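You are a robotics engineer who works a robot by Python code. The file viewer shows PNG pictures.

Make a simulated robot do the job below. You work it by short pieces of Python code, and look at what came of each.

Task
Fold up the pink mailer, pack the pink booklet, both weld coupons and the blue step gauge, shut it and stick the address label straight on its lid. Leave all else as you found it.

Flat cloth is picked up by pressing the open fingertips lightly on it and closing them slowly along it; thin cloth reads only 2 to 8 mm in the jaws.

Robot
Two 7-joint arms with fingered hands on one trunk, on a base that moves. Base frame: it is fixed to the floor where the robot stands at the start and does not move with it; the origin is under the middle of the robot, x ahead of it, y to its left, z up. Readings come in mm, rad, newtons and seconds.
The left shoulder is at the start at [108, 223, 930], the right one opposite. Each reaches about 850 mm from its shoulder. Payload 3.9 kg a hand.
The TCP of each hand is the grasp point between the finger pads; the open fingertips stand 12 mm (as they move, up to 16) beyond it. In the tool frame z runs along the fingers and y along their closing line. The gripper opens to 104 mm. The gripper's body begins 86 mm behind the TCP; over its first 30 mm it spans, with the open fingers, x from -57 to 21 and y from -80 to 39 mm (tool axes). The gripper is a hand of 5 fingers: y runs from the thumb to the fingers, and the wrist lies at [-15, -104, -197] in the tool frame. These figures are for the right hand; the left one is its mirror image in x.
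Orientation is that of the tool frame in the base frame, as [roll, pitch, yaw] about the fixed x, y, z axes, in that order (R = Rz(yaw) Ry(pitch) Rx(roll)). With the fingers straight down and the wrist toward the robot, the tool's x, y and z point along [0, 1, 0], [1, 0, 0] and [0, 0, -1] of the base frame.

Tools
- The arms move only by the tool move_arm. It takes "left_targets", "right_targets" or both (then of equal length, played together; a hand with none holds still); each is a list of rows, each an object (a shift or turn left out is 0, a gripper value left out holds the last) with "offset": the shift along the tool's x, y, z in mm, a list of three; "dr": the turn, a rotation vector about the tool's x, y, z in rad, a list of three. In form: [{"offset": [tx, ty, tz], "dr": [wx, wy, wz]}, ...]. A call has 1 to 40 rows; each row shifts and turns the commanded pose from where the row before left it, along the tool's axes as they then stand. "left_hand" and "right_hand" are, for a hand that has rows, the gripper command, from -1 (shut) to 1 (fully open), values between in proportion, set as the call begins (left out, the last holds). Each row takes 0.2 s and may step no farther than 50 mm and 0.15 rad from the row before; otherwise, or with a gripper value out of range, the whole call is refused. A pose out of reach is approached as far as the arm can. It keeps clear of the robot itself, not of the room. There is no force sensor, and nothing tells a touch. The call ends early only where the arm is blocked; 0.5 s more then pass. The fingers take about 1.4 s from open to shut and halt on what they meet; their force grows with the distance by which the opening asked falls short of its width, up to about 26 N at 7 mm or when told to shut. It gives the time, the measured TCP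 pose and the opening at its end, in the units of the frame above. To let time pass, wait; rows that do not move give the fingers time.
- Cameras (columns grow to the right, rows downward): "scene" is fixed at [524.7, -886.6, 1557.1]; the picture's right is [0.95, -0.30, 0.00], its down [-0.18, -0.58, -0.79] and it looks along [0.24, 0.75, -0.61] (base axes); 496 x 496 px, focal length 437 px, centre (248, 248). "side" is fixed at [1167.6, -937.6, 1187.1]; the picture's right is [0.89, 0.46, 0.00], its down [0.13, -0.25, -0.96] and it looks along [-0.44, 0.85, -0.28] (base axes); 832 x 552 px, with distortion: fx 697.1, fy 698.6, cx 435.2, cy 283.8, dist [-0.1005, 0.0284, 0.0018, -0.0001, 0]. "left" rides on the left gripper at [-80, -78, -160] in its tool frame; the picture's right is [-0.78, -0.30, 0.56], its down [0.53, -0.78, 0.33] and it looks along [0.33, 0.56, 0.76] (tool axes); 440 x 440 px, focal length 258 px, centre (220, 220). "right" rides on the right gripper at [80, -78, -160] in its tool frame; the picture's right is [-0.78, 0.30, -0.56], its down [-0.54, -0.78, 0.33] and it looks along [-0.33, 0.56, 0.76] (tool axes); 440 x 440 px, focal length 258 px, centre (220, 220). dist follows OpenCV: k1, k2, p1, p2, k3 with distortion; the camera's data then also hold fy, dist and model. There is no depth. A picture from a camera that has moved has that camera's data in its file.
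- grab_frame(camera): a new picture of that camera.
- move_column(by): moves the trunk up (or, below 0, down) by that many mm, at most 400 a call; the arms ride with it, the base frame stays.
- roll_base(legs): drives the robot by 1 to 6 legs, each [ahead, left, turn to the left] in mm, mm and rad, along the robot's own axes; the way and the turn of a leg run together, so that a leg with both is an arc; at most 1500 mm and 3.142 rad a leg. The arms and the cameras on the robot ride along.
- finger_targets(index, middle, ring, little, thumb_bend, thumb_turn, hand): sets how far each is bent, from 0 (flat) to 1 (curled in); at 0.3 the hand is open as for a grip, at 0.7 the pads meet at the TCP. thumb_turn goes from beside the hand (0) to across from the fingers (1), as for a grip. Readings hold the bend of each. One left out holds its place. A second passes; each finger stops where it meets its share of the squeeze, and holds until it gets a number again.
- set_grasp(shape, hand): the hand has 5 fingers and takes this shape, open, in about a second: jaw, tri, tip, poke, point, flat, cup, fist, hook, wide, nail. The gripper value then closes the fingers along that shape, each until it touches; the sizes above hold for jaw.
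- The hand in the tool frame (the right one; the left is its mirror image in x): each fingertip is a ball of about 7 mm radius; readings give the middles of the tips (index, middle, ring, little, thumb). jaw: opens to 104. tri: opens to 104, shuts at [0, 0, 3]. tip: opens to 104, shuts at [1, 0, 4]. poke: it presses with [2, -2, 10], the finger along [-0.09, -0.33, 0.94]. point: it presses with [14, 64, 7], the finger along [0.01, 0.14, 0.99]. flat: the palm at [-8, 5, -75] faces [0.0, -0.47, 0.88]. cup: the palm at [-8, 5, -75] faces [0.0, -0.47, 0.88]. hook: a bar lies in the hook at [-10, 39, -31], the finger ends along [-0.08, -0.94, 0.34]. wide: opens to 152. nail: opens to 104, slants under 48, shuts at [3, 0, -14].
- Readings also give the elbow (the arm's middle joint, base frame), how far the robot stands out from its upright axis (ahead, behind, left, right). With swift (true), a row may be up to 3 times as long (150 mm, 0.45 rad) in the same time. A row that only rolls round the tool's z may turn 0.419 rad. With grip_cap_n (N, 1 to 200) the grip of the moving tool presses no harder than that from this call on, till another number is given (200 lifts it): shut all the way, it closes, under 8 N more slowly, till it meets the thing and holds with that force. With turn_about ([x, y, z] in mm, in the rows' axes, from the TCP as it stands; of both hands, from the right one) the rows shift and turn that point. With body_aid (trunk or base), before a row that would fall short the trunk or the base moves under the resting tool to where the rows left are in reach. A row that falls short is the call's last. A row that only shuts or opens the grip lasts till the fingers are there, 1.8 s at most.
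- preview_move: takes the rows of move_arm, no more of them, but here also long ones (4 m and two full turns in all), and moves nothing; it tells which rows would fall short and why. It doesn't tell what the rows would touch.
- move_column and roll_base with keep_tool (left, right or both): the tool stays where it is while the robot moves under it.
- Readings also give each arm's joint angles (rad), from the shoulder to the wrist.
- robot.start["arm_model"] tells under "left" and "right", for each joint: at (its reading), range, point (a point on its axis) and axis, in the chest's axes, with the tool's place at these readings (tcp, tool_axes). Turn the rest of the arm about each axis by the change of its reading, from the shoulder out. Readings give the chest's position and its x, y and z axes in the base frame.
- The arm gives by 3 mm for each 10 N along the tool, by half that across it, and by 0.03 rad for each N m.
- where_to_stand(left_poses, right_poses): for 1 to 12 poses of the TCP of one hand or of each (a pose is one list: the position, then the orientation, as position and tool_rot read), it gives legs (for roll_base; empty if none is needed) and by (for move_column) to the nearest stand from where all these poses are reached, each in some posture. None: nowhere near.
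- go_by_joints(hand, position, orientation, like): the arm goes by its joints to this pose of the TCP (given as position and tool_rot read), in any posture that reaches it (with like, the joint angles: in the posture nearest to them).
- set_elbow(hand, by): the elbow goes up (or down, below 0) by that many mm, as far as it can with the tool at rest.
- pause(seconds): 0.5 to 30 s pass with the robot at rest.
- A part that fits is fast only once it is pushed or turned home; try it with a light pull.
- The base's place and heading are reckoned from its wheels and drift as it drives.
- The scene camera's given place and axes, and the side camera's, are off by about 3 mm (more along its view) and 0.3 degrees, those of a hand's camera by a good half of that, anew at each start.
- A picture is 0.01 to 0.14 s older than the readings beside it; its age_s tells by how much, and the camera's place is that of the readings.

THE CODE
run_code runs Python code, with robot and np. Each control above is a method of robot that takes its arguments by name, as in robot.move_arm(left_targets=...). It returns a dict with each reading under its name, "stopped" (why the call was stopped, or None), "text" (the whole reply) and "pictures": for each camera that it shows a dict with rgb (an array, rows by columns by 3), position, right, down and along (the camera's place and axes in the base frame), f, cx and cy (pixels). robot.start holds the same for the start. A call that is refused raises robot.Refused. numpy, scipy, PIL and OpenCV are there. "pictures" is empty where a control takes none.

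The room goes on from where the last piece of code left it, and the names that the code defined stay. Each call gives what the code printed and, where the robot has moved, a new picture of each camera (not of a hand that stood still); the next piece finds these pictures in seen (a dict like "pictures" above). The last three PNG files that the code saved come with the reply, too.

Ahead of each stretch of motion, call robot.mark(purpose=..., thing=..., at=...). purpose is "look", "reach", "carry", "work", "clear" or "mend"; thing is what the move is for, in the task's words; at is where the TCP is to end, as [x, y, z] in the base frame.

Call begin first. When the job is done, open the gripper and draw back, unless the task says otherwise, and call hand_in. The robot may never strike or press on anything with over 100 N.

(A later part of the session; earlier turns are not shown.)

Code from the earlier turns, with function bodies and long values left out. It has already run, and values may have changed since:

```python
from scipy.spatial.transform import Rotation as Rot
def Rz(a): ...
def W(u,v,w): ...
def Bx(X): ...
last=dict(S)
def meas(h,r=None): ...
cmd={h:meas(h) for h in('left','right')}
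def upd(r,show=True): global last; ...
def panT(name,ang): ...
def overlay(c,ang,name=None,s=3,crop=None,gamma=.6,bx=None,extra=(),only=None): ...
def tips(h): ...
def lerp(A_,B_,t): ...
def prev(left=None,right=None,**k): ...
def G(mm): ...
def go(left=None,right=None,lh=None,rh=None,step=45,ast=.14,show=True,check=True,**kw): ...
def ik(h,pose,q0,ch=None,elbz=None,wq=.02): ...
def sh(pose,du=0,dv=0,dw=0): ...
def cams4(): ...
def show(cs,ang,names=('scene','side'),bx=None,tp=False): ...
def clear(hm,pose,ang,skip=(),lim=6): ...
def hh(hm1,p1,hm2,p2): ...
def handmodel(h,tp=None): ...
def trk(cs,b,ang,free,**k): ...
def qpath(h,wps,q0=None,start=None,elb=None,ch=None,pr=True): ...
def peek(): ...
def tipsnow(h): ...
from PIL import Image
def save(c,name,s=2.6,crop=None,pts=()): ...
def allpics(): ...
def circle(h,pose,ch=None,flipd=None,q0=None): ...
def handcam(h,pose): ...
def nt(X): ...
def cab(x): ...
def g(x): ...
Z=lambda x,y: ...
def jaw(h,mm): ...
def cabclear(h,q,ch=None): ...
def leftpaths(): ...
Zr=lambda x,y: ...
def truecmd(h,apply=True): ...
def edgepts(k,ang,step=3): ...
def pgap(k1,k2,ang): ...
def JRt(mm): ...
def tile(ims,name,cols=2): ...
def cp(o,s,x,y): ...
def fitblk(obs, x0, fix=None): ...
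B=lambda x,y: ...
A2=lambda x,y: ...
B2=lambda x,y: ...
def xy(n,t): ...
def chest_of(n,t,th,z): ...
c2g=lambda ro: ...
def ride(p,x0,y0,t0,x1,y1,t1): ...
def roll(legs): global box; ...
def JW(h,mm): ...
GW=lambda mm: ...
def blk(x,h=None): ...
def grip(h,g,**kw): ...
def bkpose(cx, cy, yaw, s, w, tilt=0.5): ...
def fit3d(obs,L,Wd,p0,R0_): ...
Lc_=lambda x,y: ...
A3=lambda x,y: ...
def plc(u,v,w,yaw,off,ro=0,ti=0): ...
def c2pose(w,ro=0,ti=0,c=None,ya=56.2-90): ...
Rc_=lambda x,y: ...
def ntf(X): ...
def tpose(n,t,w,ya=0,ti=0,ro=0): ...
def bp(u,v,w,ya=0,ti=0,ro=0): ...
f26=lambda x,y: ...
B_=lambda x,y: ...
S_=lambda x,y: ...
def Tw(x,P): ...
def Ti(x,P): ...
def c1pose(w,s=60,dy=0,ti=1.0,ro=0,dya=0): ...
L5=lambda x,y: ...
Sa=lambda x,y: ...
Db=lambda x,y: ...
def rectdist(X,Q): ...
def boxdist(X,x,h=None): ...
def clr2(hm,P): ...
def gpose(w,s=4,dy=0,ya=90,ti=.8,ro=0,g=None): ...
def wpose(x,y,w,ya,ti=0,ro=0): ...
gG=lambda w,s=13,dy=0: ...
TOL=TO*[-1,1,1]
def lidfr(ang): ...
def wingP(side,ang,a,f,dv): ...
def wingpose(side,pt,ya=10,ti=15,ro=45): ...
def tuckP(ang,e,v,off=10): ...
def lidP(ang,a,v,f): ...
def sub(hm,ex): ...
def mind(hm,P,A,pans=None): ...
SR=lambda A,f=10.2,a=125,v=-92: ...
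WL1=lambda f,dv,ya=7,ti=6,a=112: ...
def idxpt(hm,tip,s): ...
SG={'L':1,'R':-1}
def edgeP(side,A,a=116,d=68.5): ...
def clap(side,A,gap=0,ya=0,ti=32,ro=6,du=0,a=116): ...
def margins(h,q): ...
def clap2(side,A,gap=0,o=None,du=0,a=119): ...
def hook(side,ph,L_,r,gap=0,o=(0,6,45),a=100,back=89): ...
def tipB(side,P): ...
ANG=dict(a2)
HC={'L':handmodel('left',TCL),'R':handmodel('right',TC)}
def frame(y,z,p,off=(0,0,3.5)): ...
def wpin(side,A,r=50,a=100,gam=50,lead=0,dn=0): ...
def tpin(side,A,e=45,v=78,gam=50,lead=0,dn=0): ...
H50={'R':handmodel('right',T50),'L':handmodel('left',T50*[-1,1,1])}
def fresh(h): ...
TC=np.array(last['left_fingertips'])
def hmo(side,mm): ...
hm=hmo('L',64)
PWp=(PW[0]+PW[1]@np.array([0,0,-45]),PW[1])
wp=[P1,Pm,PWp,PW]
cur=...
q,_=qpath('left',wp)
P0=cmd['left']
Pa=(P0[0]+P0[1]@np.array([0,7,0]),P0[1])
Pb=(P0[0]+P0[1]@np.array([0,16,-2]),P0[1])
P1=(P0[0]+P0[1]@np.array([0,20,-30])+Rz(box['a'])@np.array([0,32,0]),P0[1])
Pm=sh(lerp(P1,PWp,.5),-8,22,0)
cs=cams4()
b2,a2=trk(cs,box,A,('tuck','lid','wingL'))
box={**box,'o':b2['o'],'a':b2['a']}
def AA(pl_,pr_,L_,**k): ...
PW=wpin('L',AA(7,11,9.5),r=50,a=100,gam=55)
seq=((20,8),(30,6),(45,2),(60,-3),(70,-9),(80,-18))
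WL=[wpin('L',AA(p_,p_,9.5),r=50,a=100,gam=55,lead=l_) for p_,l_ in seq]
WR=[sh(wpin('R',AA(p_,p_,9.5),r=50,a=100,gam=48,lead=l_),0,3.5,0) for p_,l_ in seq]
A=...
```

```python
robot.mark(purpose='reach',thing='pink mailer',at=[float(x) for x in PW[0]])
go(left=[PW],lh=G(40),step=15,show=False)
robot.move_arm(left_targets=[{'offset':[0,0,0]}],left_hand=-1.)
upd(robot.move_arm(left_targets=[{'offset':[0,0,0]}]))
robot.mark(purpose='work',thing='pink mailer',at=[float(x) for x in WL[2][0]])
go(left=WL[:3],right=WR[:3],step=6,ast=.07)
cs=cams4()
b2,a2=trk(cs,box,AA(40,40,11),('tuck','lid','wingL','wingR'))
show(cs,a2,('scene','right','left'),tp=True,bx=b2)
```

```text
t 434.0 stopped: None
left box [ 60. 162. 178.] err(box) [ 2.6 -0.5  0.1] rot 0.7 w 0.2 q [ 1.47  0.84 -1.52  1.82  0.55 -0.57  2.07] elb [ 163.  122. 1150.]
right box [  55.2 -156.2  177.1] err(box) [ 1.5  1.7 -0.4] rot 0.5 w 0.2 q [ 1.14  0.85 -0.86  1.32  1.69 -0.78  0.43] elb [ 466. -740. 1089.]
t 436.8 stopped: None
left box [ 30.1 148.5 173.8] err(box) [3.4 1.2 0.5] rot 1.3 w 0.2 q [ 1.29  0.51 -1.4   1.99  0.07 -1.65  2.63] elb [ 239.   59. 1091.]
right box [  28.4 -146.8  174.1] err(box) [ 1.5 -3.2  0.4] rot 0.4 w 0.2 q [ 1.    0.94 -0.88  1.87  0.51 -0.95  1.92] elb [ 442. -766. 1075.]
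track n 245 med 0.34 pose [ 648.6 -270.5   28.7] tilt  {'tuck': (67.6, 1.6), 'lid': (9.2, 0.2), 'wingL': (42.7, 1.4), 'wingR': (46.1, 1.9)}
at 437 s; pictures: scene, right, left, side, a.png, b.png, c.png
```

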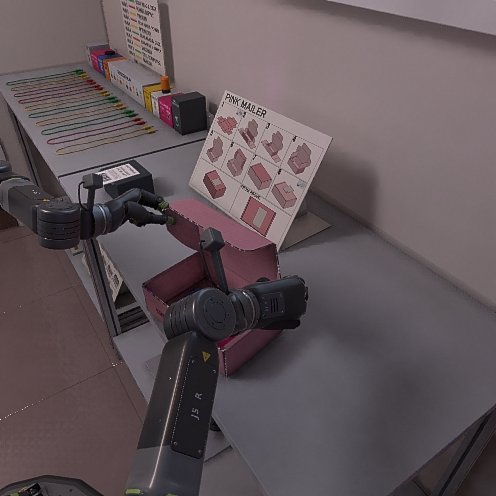

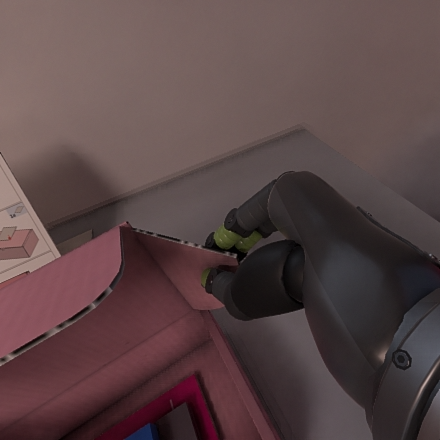

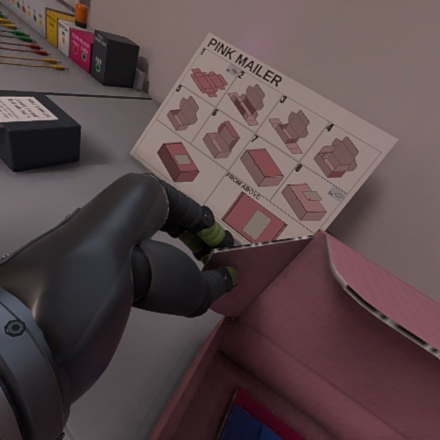

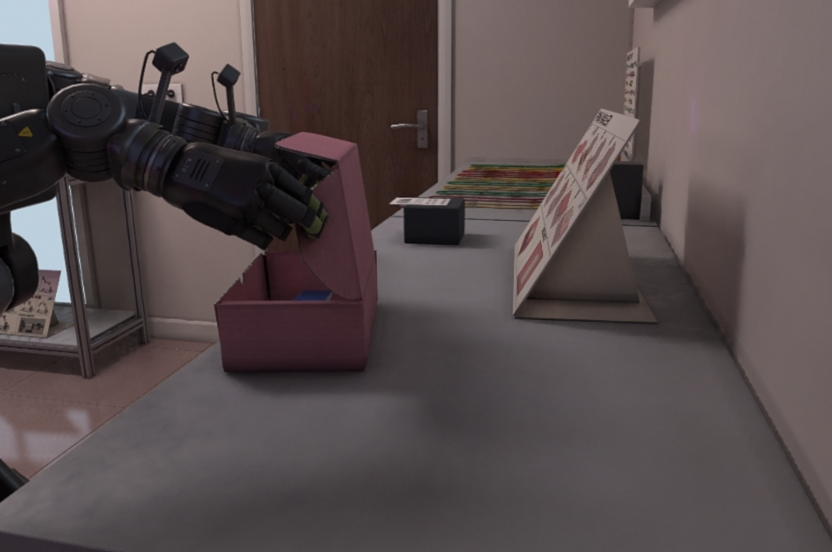

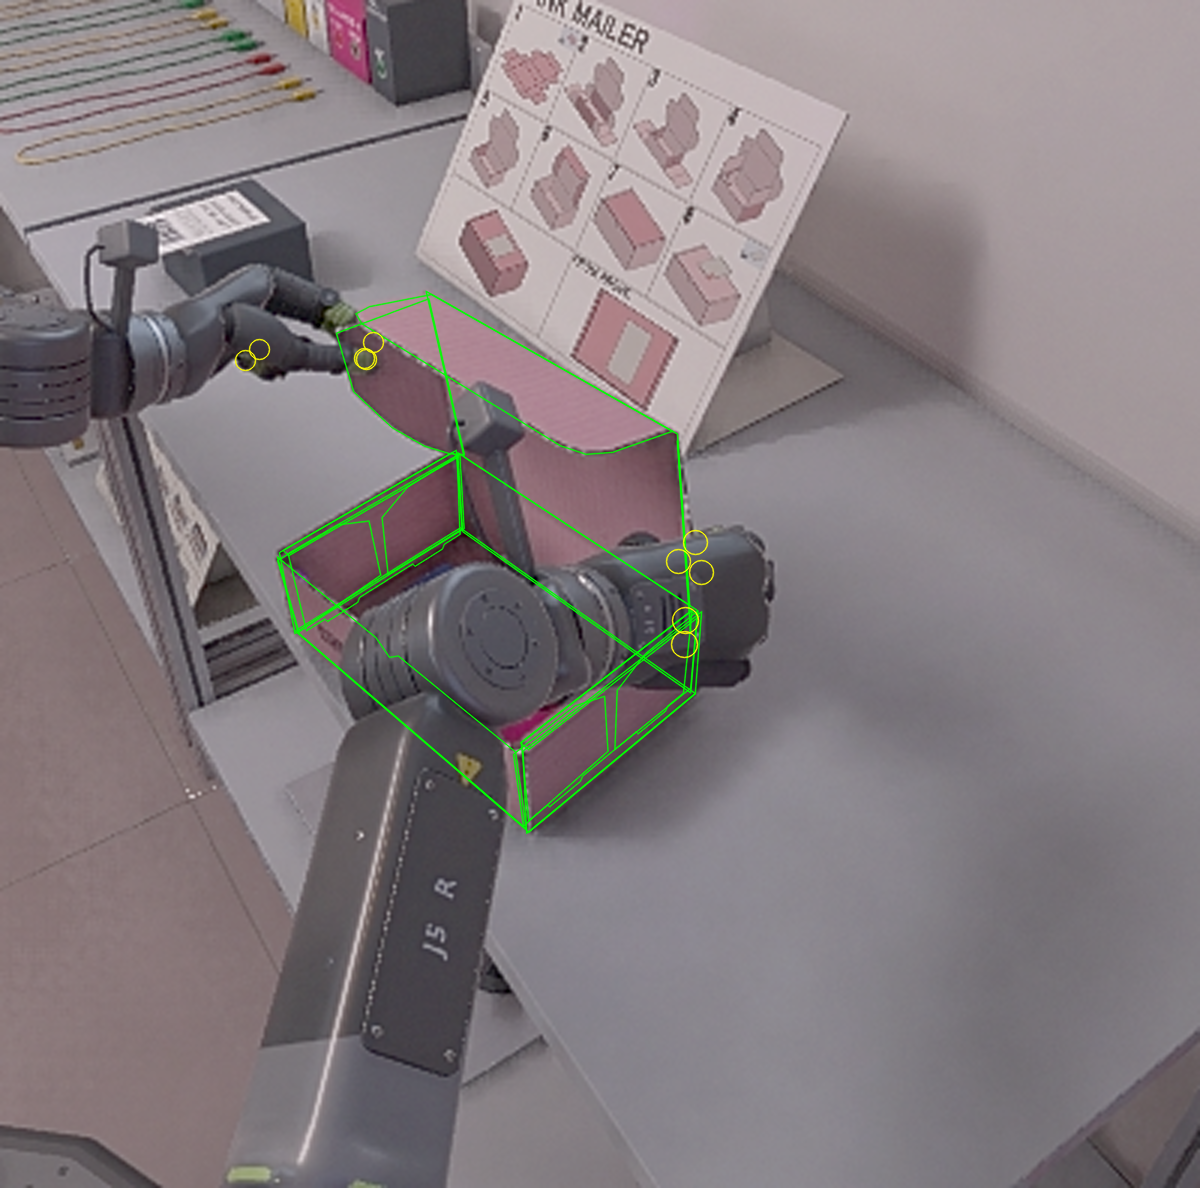

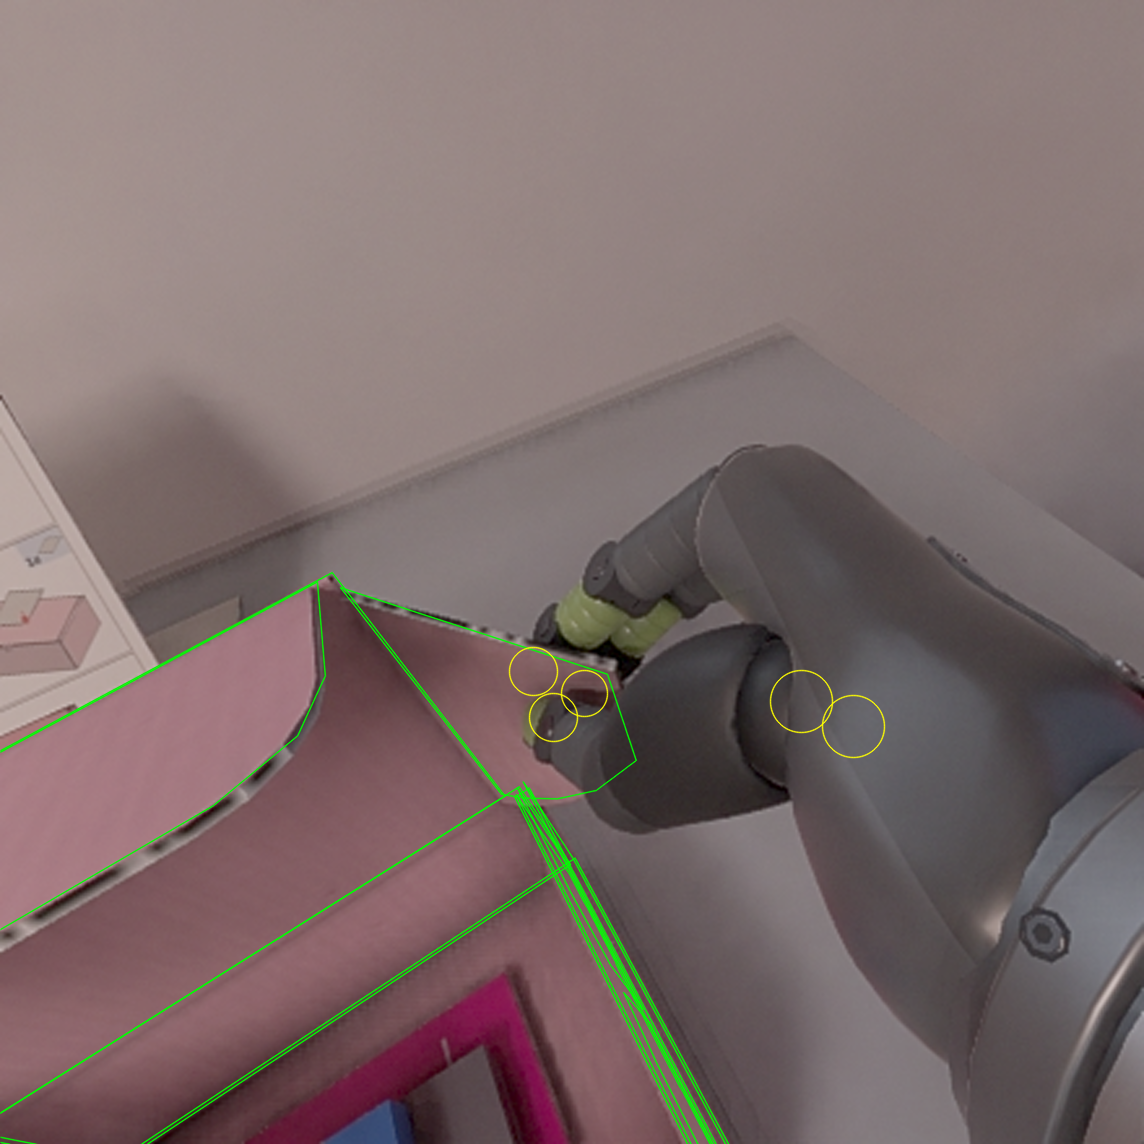

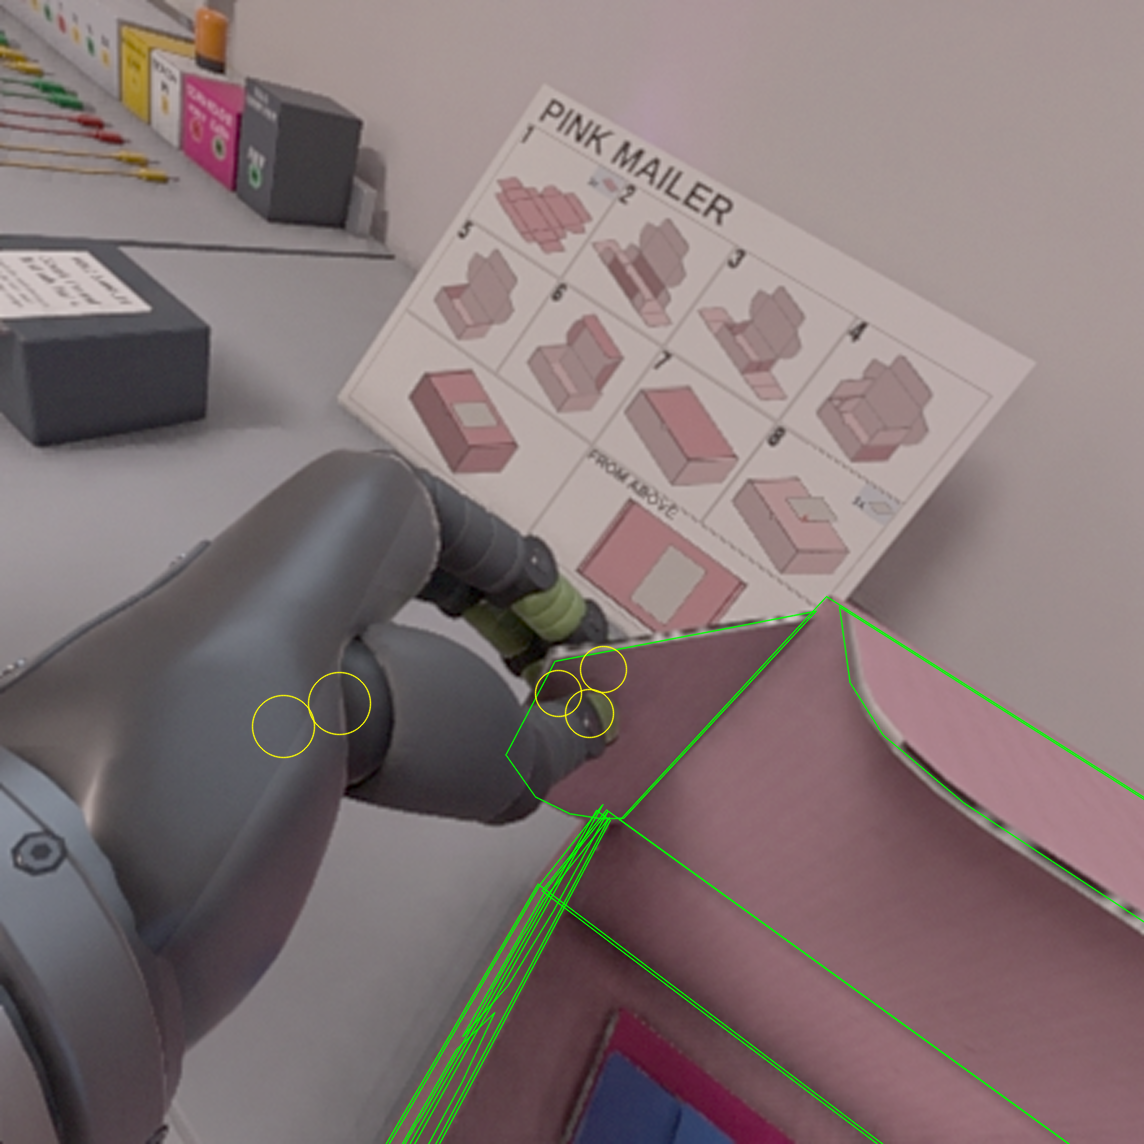

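```python
box={**box,'o':b2['o'],'a':b2['a']}
def wp2(side,ph,L_,phh,Lh,gam,r=50,a=100,dv=0):
    s=SG[side]; A=AA(ph,ph,L_); R,t=panT('wing'+side,A); p=R@np.array([154.5+a,s*(110+r),1.])+t
    R2,_=panT('wing'+side,AA(phh,phh,Lh)); g=np.radians(gam)
    return frame(-R2[:,2],-(np.sin(g)*s*R2[:,1]+np.cos(g)*R2[:,0]),p+[0,dv,0])
HM_={'L':handmodel('left'),'R':handmodel('right')}
PN=['front','tuck','lid','outL','inL','rimL','outR','inR','rimR']
for side,h,gam in(('L','left',55),('R','right',48)):
  for L_ in (38,44):
    for phh in (58,66,74):
        row=[]
        for Lh in (10,17,24,31,38):
            P=wp2(side,95,L_,phh,Lh,gam); A=AA(95,95,L_); m=mind(HM_[side],P,A,PN)
            q,e,el=ik(h,P,np.array(last[h+'_joint angles']))
            row.append('%d:%s %s/%s %s e%.0f'%(Lh,m[0],m[1],m[2],margins(h,q),e))
        print(side,L_,phh,' | '.join(row))
```

```text
L 38 58 10:11.1 tuck/thumb1 j6 0.05 e0 | 17:18.8 tuck/thumb1 j6 0.07 e0 | 24:23.3 outL/little2 j6 0.09 e0 | 31:16.7 outL/little2 j6 0.11 e0 | 38:11.0 outL/little2 j7 0.12 e0
L 38 66 10:8.4 tuck/thumb1 j6 0.00 e0 | 17:17.1 tuck/thumb1 j6 0.00 e0 | 24:18.8 outL/little2 j6 0.00 e0 | 31:12.4 outL/little2 j6 0.00 e0 | 38:5.3 outL/little2 j6 0.02 e0
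L 38 74 10:6.0 tuck/thumb1 j6 0.00 e0 | 17:14.7 tuck/thumb1 j6 0.00 e0 | 24:14.6 outL/little1 j6 0.00 e0 | 31:9.0 outL/little1 j6 0.00 e0 | 38:2.5 outL/little2 j6 0.00 e0
L 44 58 10:5.0 tuck/thumb1 j6 0.05 e0 | 17:12.2 tuck/thumb1 j6 0.06 e0 | 24:14.7 outL/little2 j6 0.08 e0 | 31:8.5 outL/little2 j6 0.11 e0 | 38:4.1 outL/little2 j7 0.10 e0
L 44 66 10:1.0 tuck/thumb1 j6 0.00 e0 | 17:9.7 tuck/thumb1 j6 0.00 e0 | 24:9.3 outL/little2 j6 0.00 e0 | 31:3.7 front/little2 j6 0.00 e0 | 38:-3.5 outL/little2 j6 0.01 e0
L 44 74 10:-1.4 tuck/thumb1 j6 0.00 e0 | 17:7.2 tuck/thumb1 j6 0.00 e0 | 24:5.0 outL/little1 j6 0.00 e0 | 31:-1.4 outL/little2 j6 0.00 e0 | 38:-7.7 outL/little2 j6 0.00 e0
R 38 58 10:3.8 tuck/thumb1 j4 0.40 e0 | 17:11.6 tuck/thumb1 j4 0.39 e0 | 24:20.0 tuck/thumb1 j4 0.40 e0 | 31:23.6 outR/little2 j7 0.29 e0 | 38:17.0 outR/little2 j7 0.13 e0
R 38 66 10:0.8 tuck/thumb1 j4 0.40 e0 | 17:9.4 tuck/thumb1 j4 0.39 e0 | 24:18.1 tuck/thumb1 j7 0.39 e0 | 31:19.4 outR/little2 j7 0.26 e0 | 38:12.7 outR/little2 j7 0.13 e0
R 38 74 10:-2.2 tuck/thumb1 j6 0.38 e0 | 17:7.0 tuck/thumb1 j4 0.40 e0 | 24:15.7 tuck/thumb1 j7 0.35 e0 | 31:15.3 outR/little1 j7 0.23 e0 | 38:9.4 outR/little2 j7 0.11 e0
R 44 58 10:-1.9 tuck/thumb1 j4 0.39 e0 | 17:4.8 tuck/thumb1 j4 0.38 e0 | 24:12.8 tuck/thumb1 j4 0.40 e0 | 31:14.9 outR/little2 j7 0.26 e0 | 38:8.6 outR/little2 j7 0.11 e0
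R 44 66 10:-6.5 tuck/thumb1 j4 0.39 e0 | 17:2.0 tuck/thumb1 j4 0.38 e0 | 24:10.6 tuck/thumb1 j7 0.37 e0 | 31:9.9 outR/little2 j7 0.24 e0 | 38:3.8 front/little2 j7 0.10 e0
R 44 74 10:-9.9 tuck/thumb1 j6 0.39 e0 | 17:-0.9 tuck/thumb1 j4 0.40 e0 | 24:8.2 tuck/thumb1 j7 0.33 e0 | 31:5.7 outR/little1 j7 0.21 e0 | 38:-1.0 outR/little2 j7 0.09 e0
at 437 s; pictures: none, as the robot has not moved
```

```python
def wco(side,A):
    h={'L':'left','R':'right'}[side]; p,R=meas(h); X=Bx(p+R@np.array([0,0,3.5])); Rw,t=panT('wing'+side,A); l=Rw.T@(X-t)
    return round(l[0]-154.5,1),round(abs(l[1])-110,1),round(l[2]-1,1)
print(wco('L',a2),wco('R',a2))
seq=((58,55,57,9.5),(70,59,62,10),(83,61,66,10.5),(96,61,68,11))
WL=[wp2('L',p_,L_,l_,L_,55,r=50) for p_,l_,r_,L_ in seq]; WR=[wp2('R',p_,L_,r_,L_,48,r=50,dv=1.5) for p_,l_,r_,L_ in seq]
qpath('left',WL); qpath('right',WR); print(hh(HM_['L'],WL[-1],HM_['R'],WR[-1]))
robot.mark(purpose='work',thing='pink mailer',at=[float(x) for x in WL[-1][0]])
go(left=WL+[WL[-1]],right=WR+[WR[-1]],step=6,ast=.07,grip_cap_n=12)
cs=cams4()
b2,a2=trk(cs,box,AA(92,92,11),('tuck','lid','wingL','wingR'))
show(cs,a2,('scene','right','left'),tp=True,bx=b2)
```

```text
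(np.float64(99.8), np.float64(50.7), np.float64(-2.1)) (np.float64(99.6), np.float64(45.7), np.float64(-1.7))
0 [ 1.29  0.4  -1.41  1.94  0.05 -1.8   2.7 ] elb [ 264.   34. 1088.] j6 0.21 e0
1 [ 1.29  0.33 -1.43  1.9   0.03 -1.89  2.74] elb [ 278.   14. 1085.] j6 0.12 e0
2 [ 1.29  0.27 -1.43  1.86  0.01 -1.93  2.76] elb [ 2.880e+02 -1.000e+00  1.082e+03] j6 0.07 e0
3 [ 1.29  0.24 -1.44  1.83 -0.01 -1.94  2.77] elb [ 294.  -11. 1081.] j6 0.07 e0
0 [ 1.    0.87 -0.91  1.96  0.32 -1.19  2.13] elb [ 448. -750. 1062.] j4 0.56 e0
1 [ 1.    0.82 -0.93  1.99  0.24 -1.32  2.22] elb [ 453. -736. 1055.] j4 0.52 e0
2 [ 1.    0.77 -0.95  2.01  0.17 -1.43  2.29] elb [ 458. -719. 1048.] j4 0.50 e0
3 [ 1.    0.72 -0.97  2.02  0.12 -1.5   2.32] elb [ 462. -705. 1042.] j4 0.50 e0
(66, 'wrist', 'wrist')
t 439.3 stopped: None
left box [ 10.  109.7 169.9] err(box) [0.3 3.5 0.5] rot 1.9 w 1.2 q [ 1.15  0.2  -1.3   1.83 -0.18 -1.96  2.61] elb [ 287.  -25. 1043.]
right box [   9.1 -110.2  172.2] err(box) [-0.6 -6.   2.5] rot 0.9 w 0.5 q [ 0.96  0.71 -0.9   2.03  0.09 -1.5   2.28] elb [ 456. -702. 1036.]
track n 241 med 0.33 pose [ 646.2 -272.4   27.2] tilt  {'tuck': (68.4, 1.1), 'lid': (8.2, 0.2), 'wingL': (99.7, 3.0), 'wingR': (92.0, 25.0)}
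at 439 s; pictures: scene, right, left, side, a.png, b.png, c.png
```

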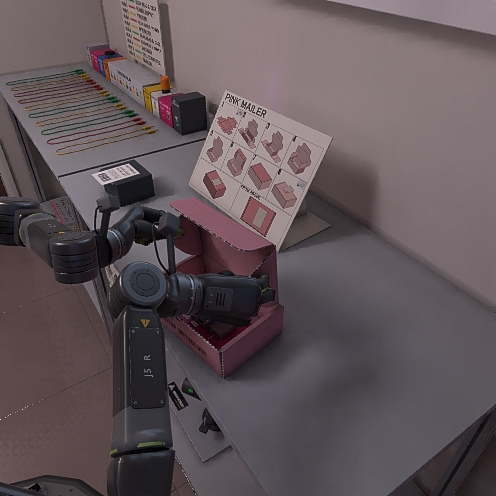

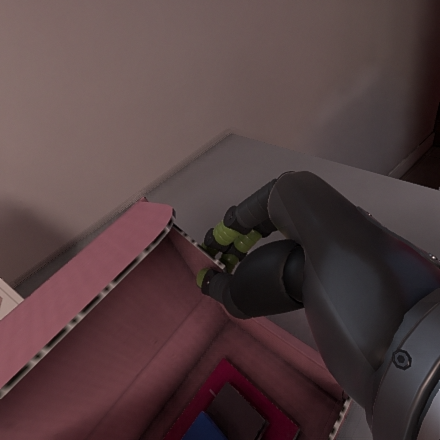

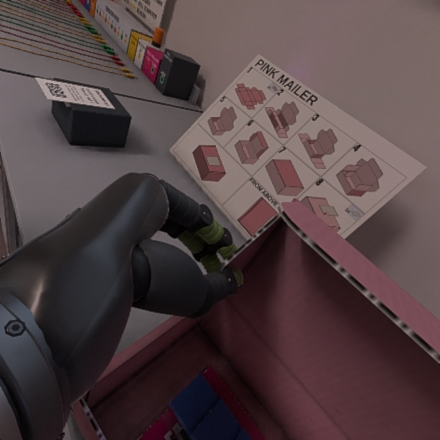

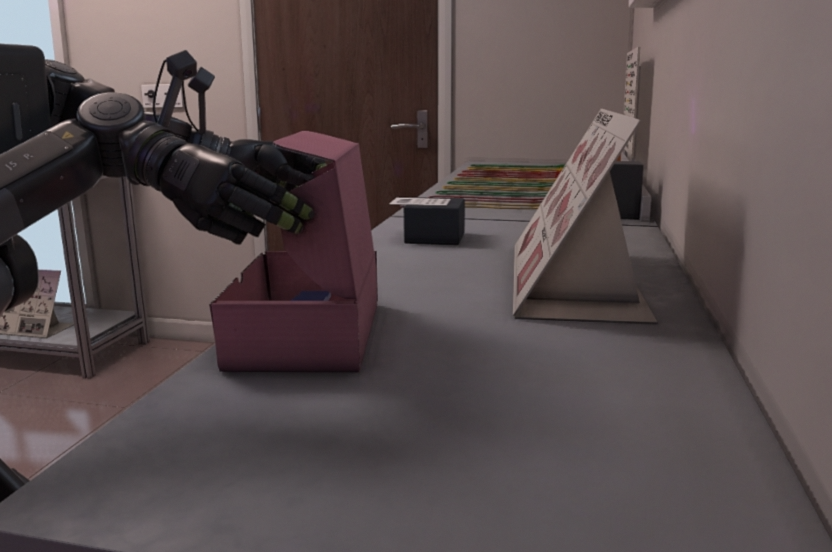

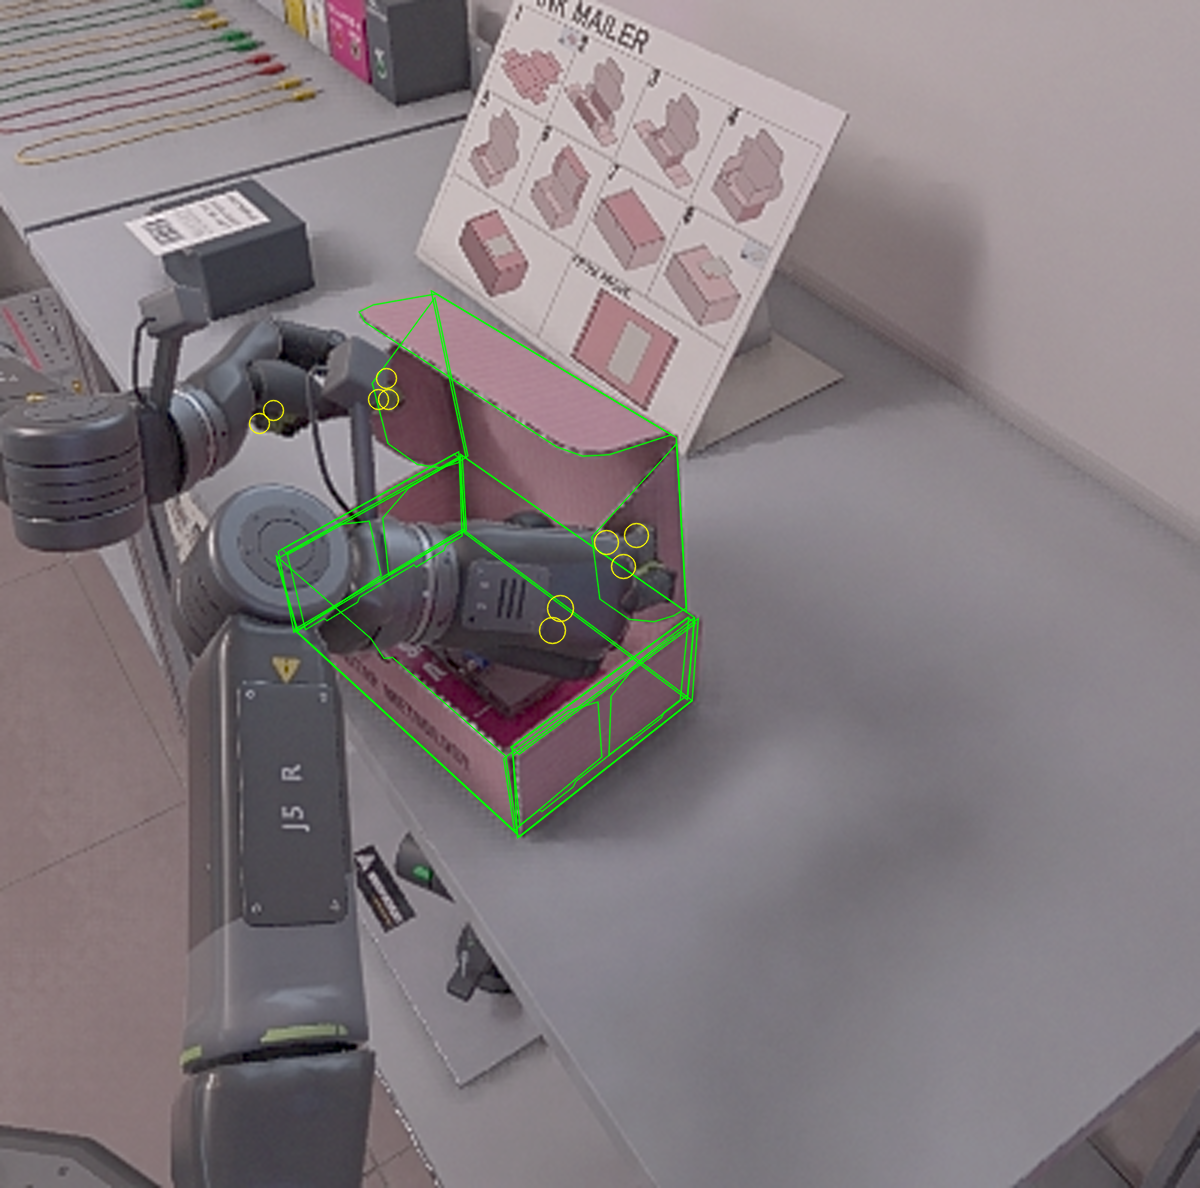

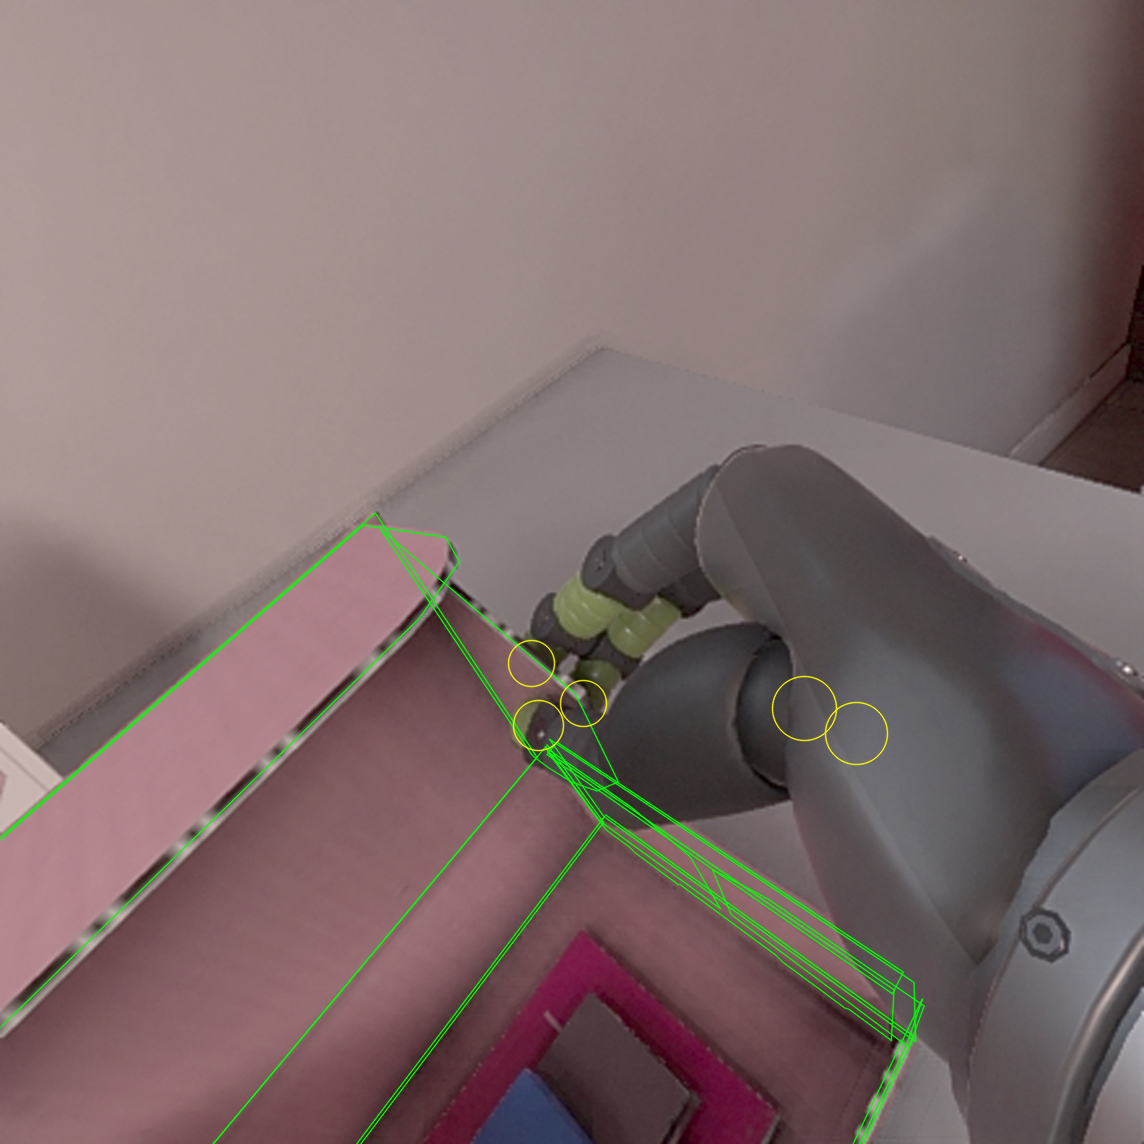

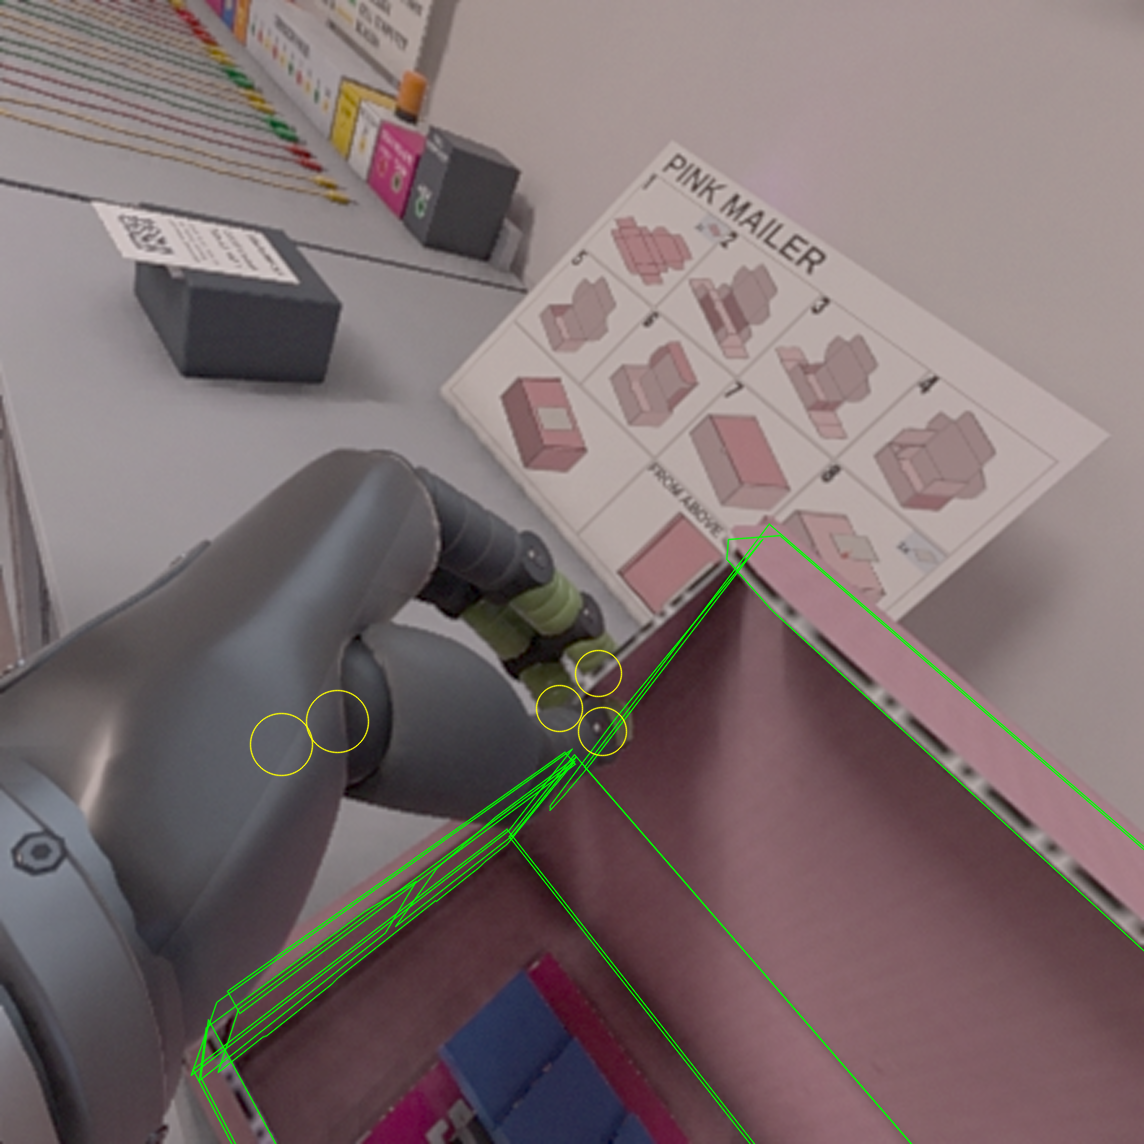

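```python
box={**box,'o':b2['o'],'a':b2['a']}; ANG.update(tuck=68.4,lid=8.2)
for ph in (88,92,96): print(ph,wco('L',AA(ph,ph,8.2)),wco('R',AA(ph,ph,8.2)))
print(Bx(tips('left')).round(1),Bx(tips('right')).round(1),last['left_bend'],last['right_bend'])
A=AA(90,90,8.2)
im=[overlay(cs['left'],a_,None,6,(190,190,320,330)) for a_ in (None,A)]; Image.fromarray(np.hstack(im)).save('a.png')
im=[overlay(cs['right'],a_,None,6,(130,190,260,330)) for a_ in (None,A)]; Image.fromarray(np.hstack(im)).save('b.png')
im=[overlay(cs['side'],a_,None,4,(200,120,400,330)) for a_ in (None,A)]; Image.fromarray(np.hstack(im)).save('c.png')
```

```text
88 (np.float64(97.9), np.float64(53.9), np.float64(2.6)) (np.float64(99.3), np.float64(48.9), np.float64(3.3))
92 (np.float64(97.9), np.float64(54.0), np.float64(-1.2)) (np.float64(99.3), np.float64(49.1), np.float64(-0.1))
96 (np.float64(97.9), np.float64(53.8), np.float64(-4.9)) (np.float64(99.3), np.float64(48.9), np.float64(-3.5))
[[ 19.2 114.  175.9]
 [ 12.1 115.6 161. ]
 [-55.  135.7 176.1]
 [-64.2 140.5 167.3]
 [  9.5 100.4 170.7]] [[  26.1 -112.4  177.6]
 [  13.7 -114.7  162.3]
 [ -50.9 -131.5  186. ]
 [ -60.4 -135.   178.3]
 [  14.1  -99.8  171.2]] [0.7, 0.71, 1.0, 1.0, 0.69, 1.0] [0.67, 0.71, 1.0, 1.0, 0.69, 1.0]
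at 439 s; pictures: a.png, b.png, c.png
```

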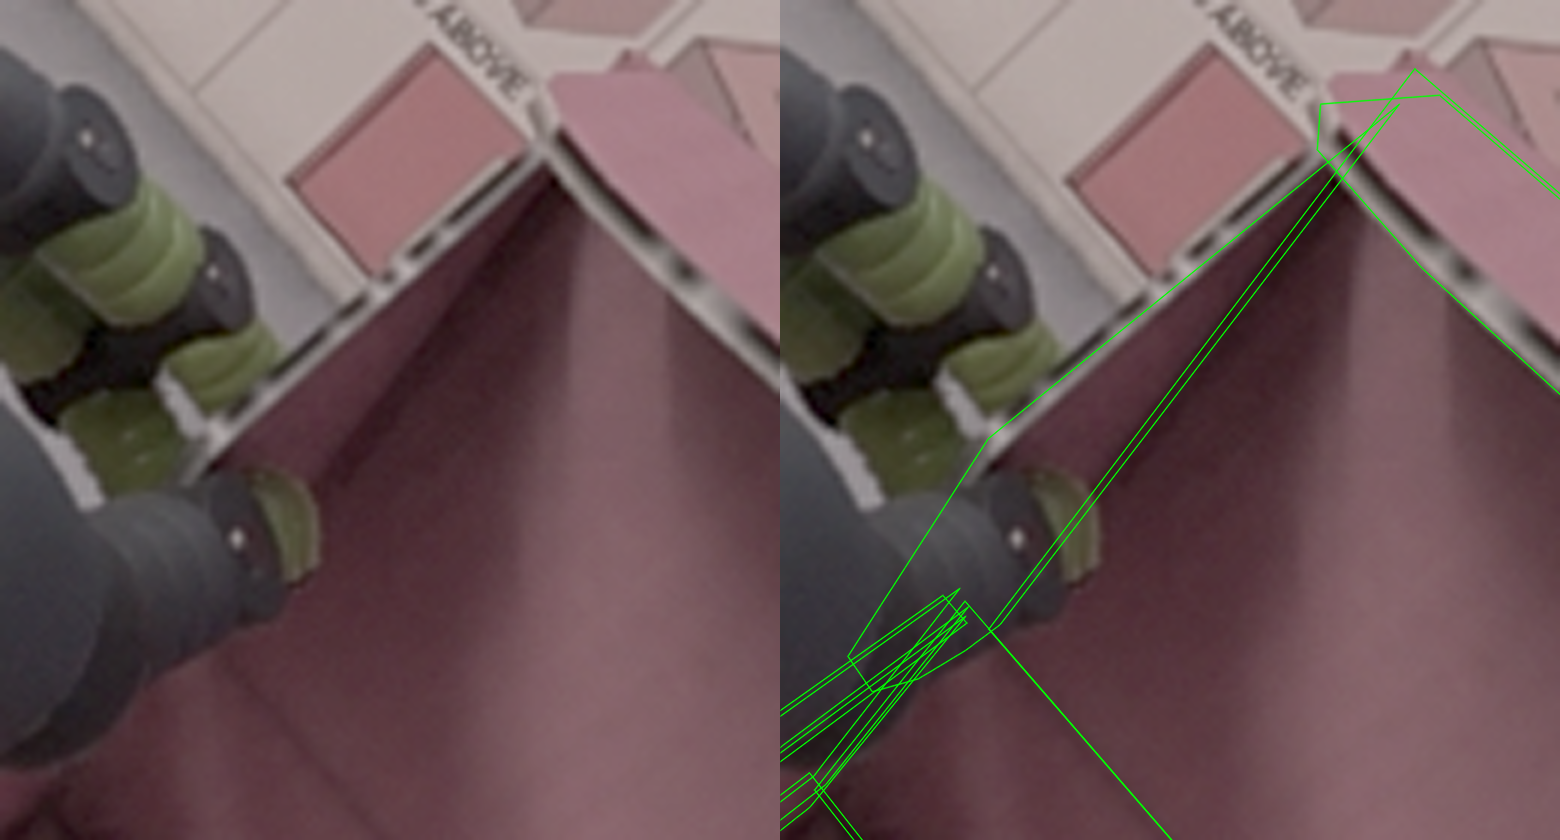

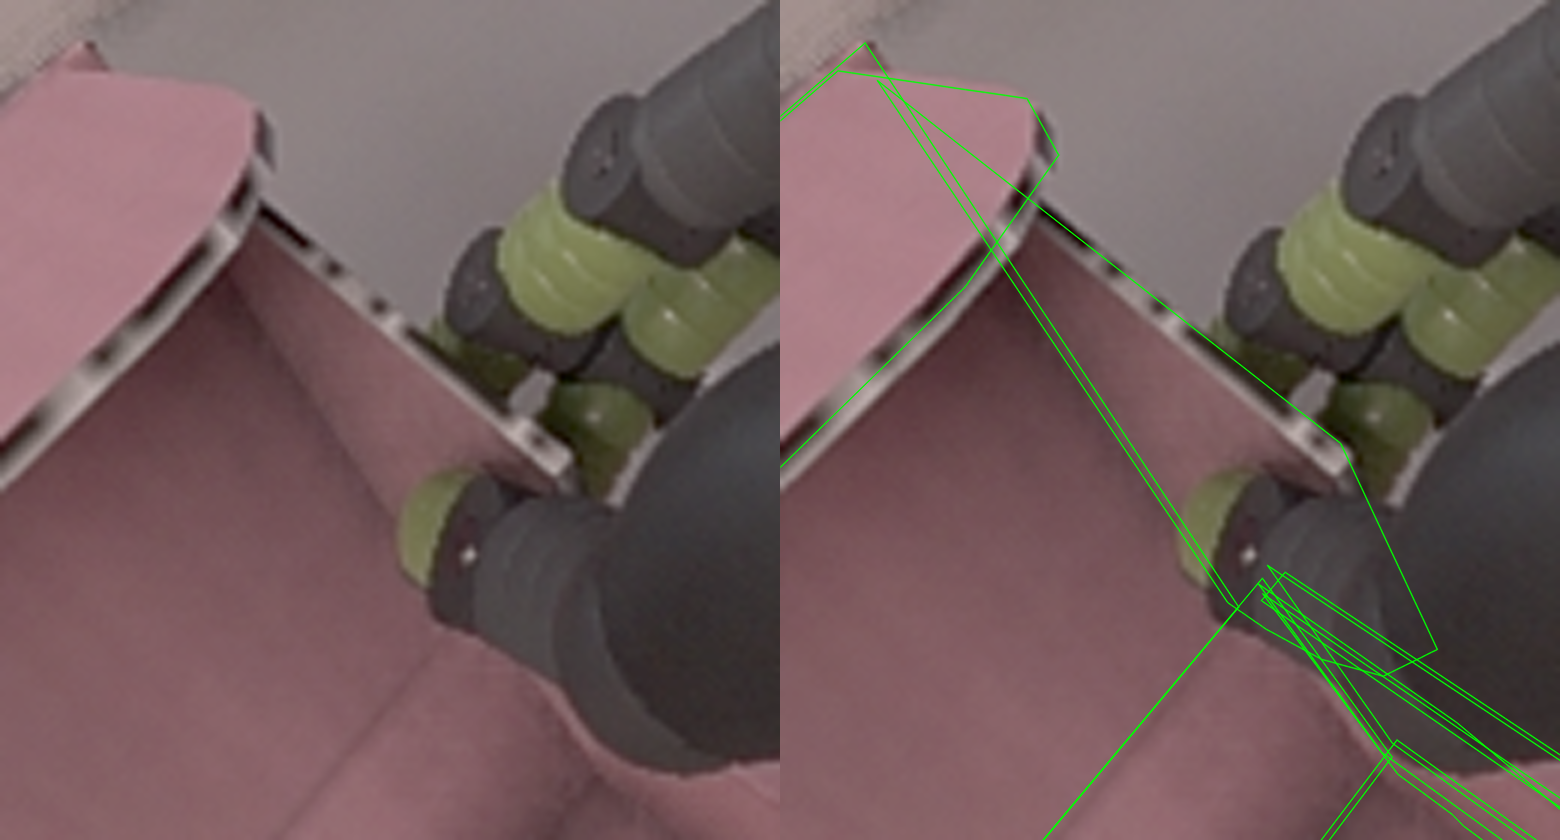

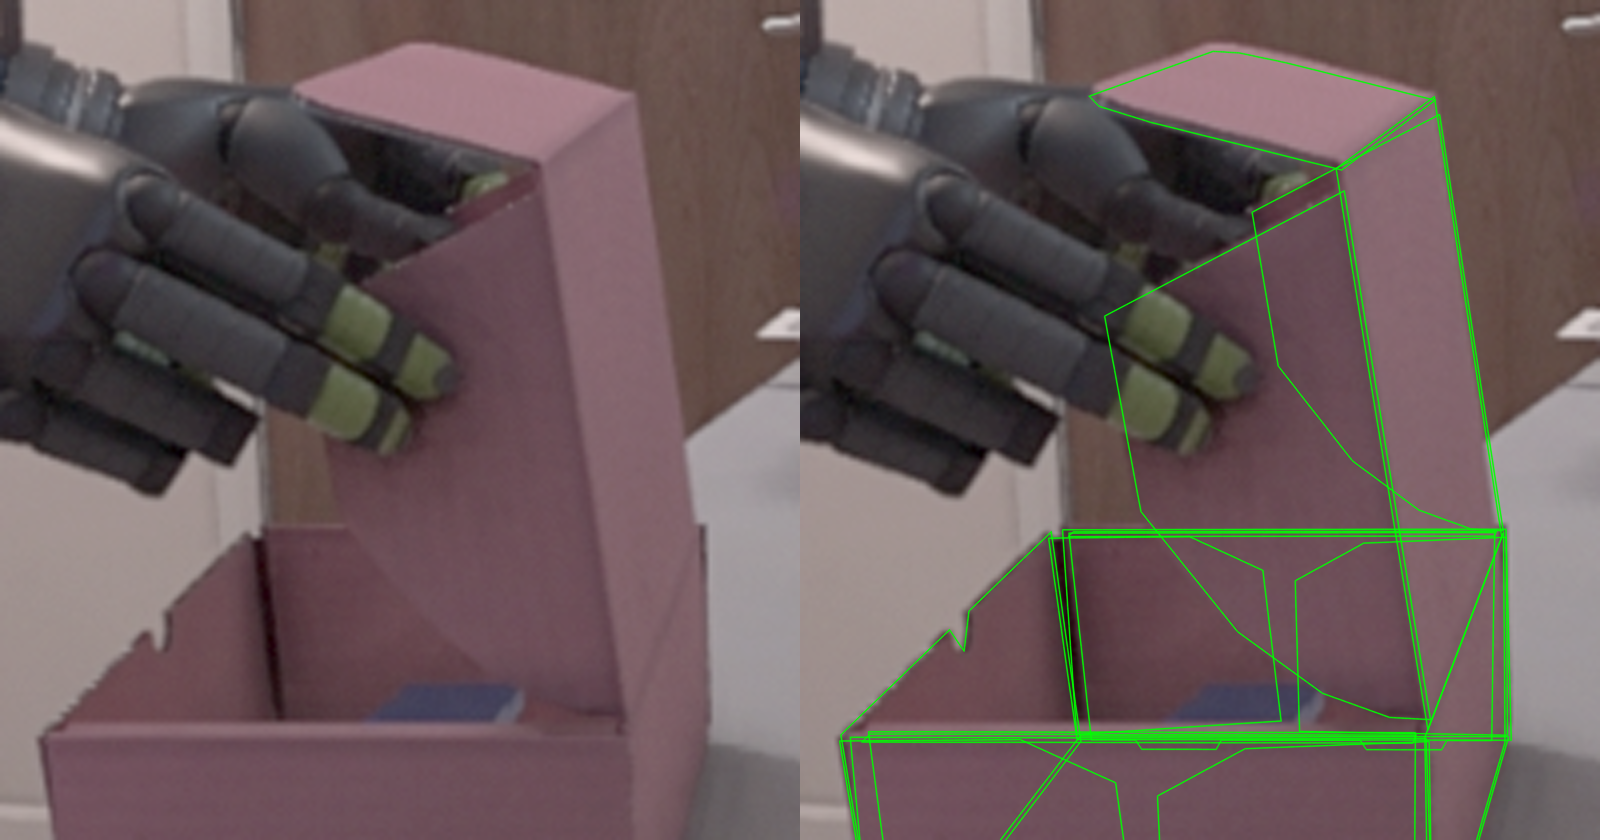

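```python
Hh=W(*lidfr(AA(92,92,8.2))[0]); vax=Rz(box['a'])@np.array([0,1.,0]); print(Bx(Hh))
C0={h:cmd[h] for h in('left','right')}
def low(h,dL,dLh,dv):
    p,R=C0[h]; c=p+R@np.array([0,0,3.5]); s=1 if h=='left' else -1
    c2=Hh+Rot.from_rotvec(-vax*np.radians(dL)).apply(c-Hh)-s*dv*vax; R2=Rot.from_rotvec(-vax*np.radians(dLh)).as_matrix()@R
    return c2-R2@np.array([0,0,3.5]),R2
seq=((3,1,2),(8,3,3),(14,6,3),(20,8,3))
WL=[low('left',*s_) for s_ in seq]; WR=[low('right',*s_) for s_ in seq]
for dL,dh in((20,8),(28,11),(34,13)):
    A=AA(95,95,8.2+dL); print(dL,Bx(low('left',dL,dh,3)[0]).round(),mind(HM_['L'],low('left',dL,dh,3),A,PN),mind(HM_['R'],low('right',dL,dh,3),A,PN),hh(HM_['L'],low('left',dL,dh,3),HM_['R'],low('right',dL,dh,3)))
qpath('left',WL+[low('left',34,13,3)]);
robot.mark(purpose='work',thing='pink mailer',at=[float(x) for x in WL[-1][0]])
go(left=WL,right=WR,step=6,ast=.07)
cs=cams4()
b2,a2=trk(cs,box,AA(94,94,27),('tuck','lid'))
show(cs,a2,('side','right','left'),tp=True,bx=b2)
```

```text
[7.88438353e+01 2.42514133e-14 7.79882725e+01]
20 [-17. 104. 141.] (34.8, 'outL', 'little1') (24.0, 'tuck', 'thumb1') (60, 'wrist', 'wrist')
28 [-25. 104. 127.] (20.0, 'outL', 'little2') (17.5, 'tuck', 'thumb1') (60, 'wrist', 'wrist')
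34 [-29. 104. 116.] (8.8, 'outL', 'little2') (12.2, 'tuck', 'thumb1') (60, 'wrist', 'wrist')
0 [ 1.14  0.2  -1.31  1.84 -0.19 -1.93  2.62] elb [ 283.  -25. 1038.] j6 0.08 e0
1 [ 1.11  0.2  -1.34  1.85 -0.25 -1.93  2.64] elb [ 279.  -27. 1030.] j6 0.07 e0
2 [ 1.08  0.21 -1.37  1.86 -0.34 -1.93  2.66] elb [ 273.  -28. 1019.] j6 0.08 e0
3 [ 1.04  0.21 -1.4   1.86 -0.4  -1.93  2.69] elb [ 268.  -30. 1010.] j6 0.08 e0
4 [ 0.97  0.21 -1.47  1.84 -0.56 -1.91  2.76] elb [254. -34. 989.] j6 0.10 e0
t 441.5 stopped: None
left box [-15.3 108.7 146. ] err(box) [1.7 4.8 5.1] rot 2.1 w 1.1 q [ 0.95  0.18 -1.3   1.85 -0.53 -1.91  2.59] elb [258. -44. 986.]
right box [ -13.9 -105.3  148.6] err(box) [-2.  -5.   5.4] rot 1.3 w 2.1 q [ 0.81  0.77 -0.96  2.12 -0.16 -1.43  2.46] elb [ 431. -728. 1013.]
track n 274 med 0.39 pose [ 646.2 -272.7   27.2] tilt  {'tuck': (66.2, 0.5), 'lid': (26.2, 0.1)}
at 442 s; pictures: scene, right, left, side, a.png, b.png, c.png
```

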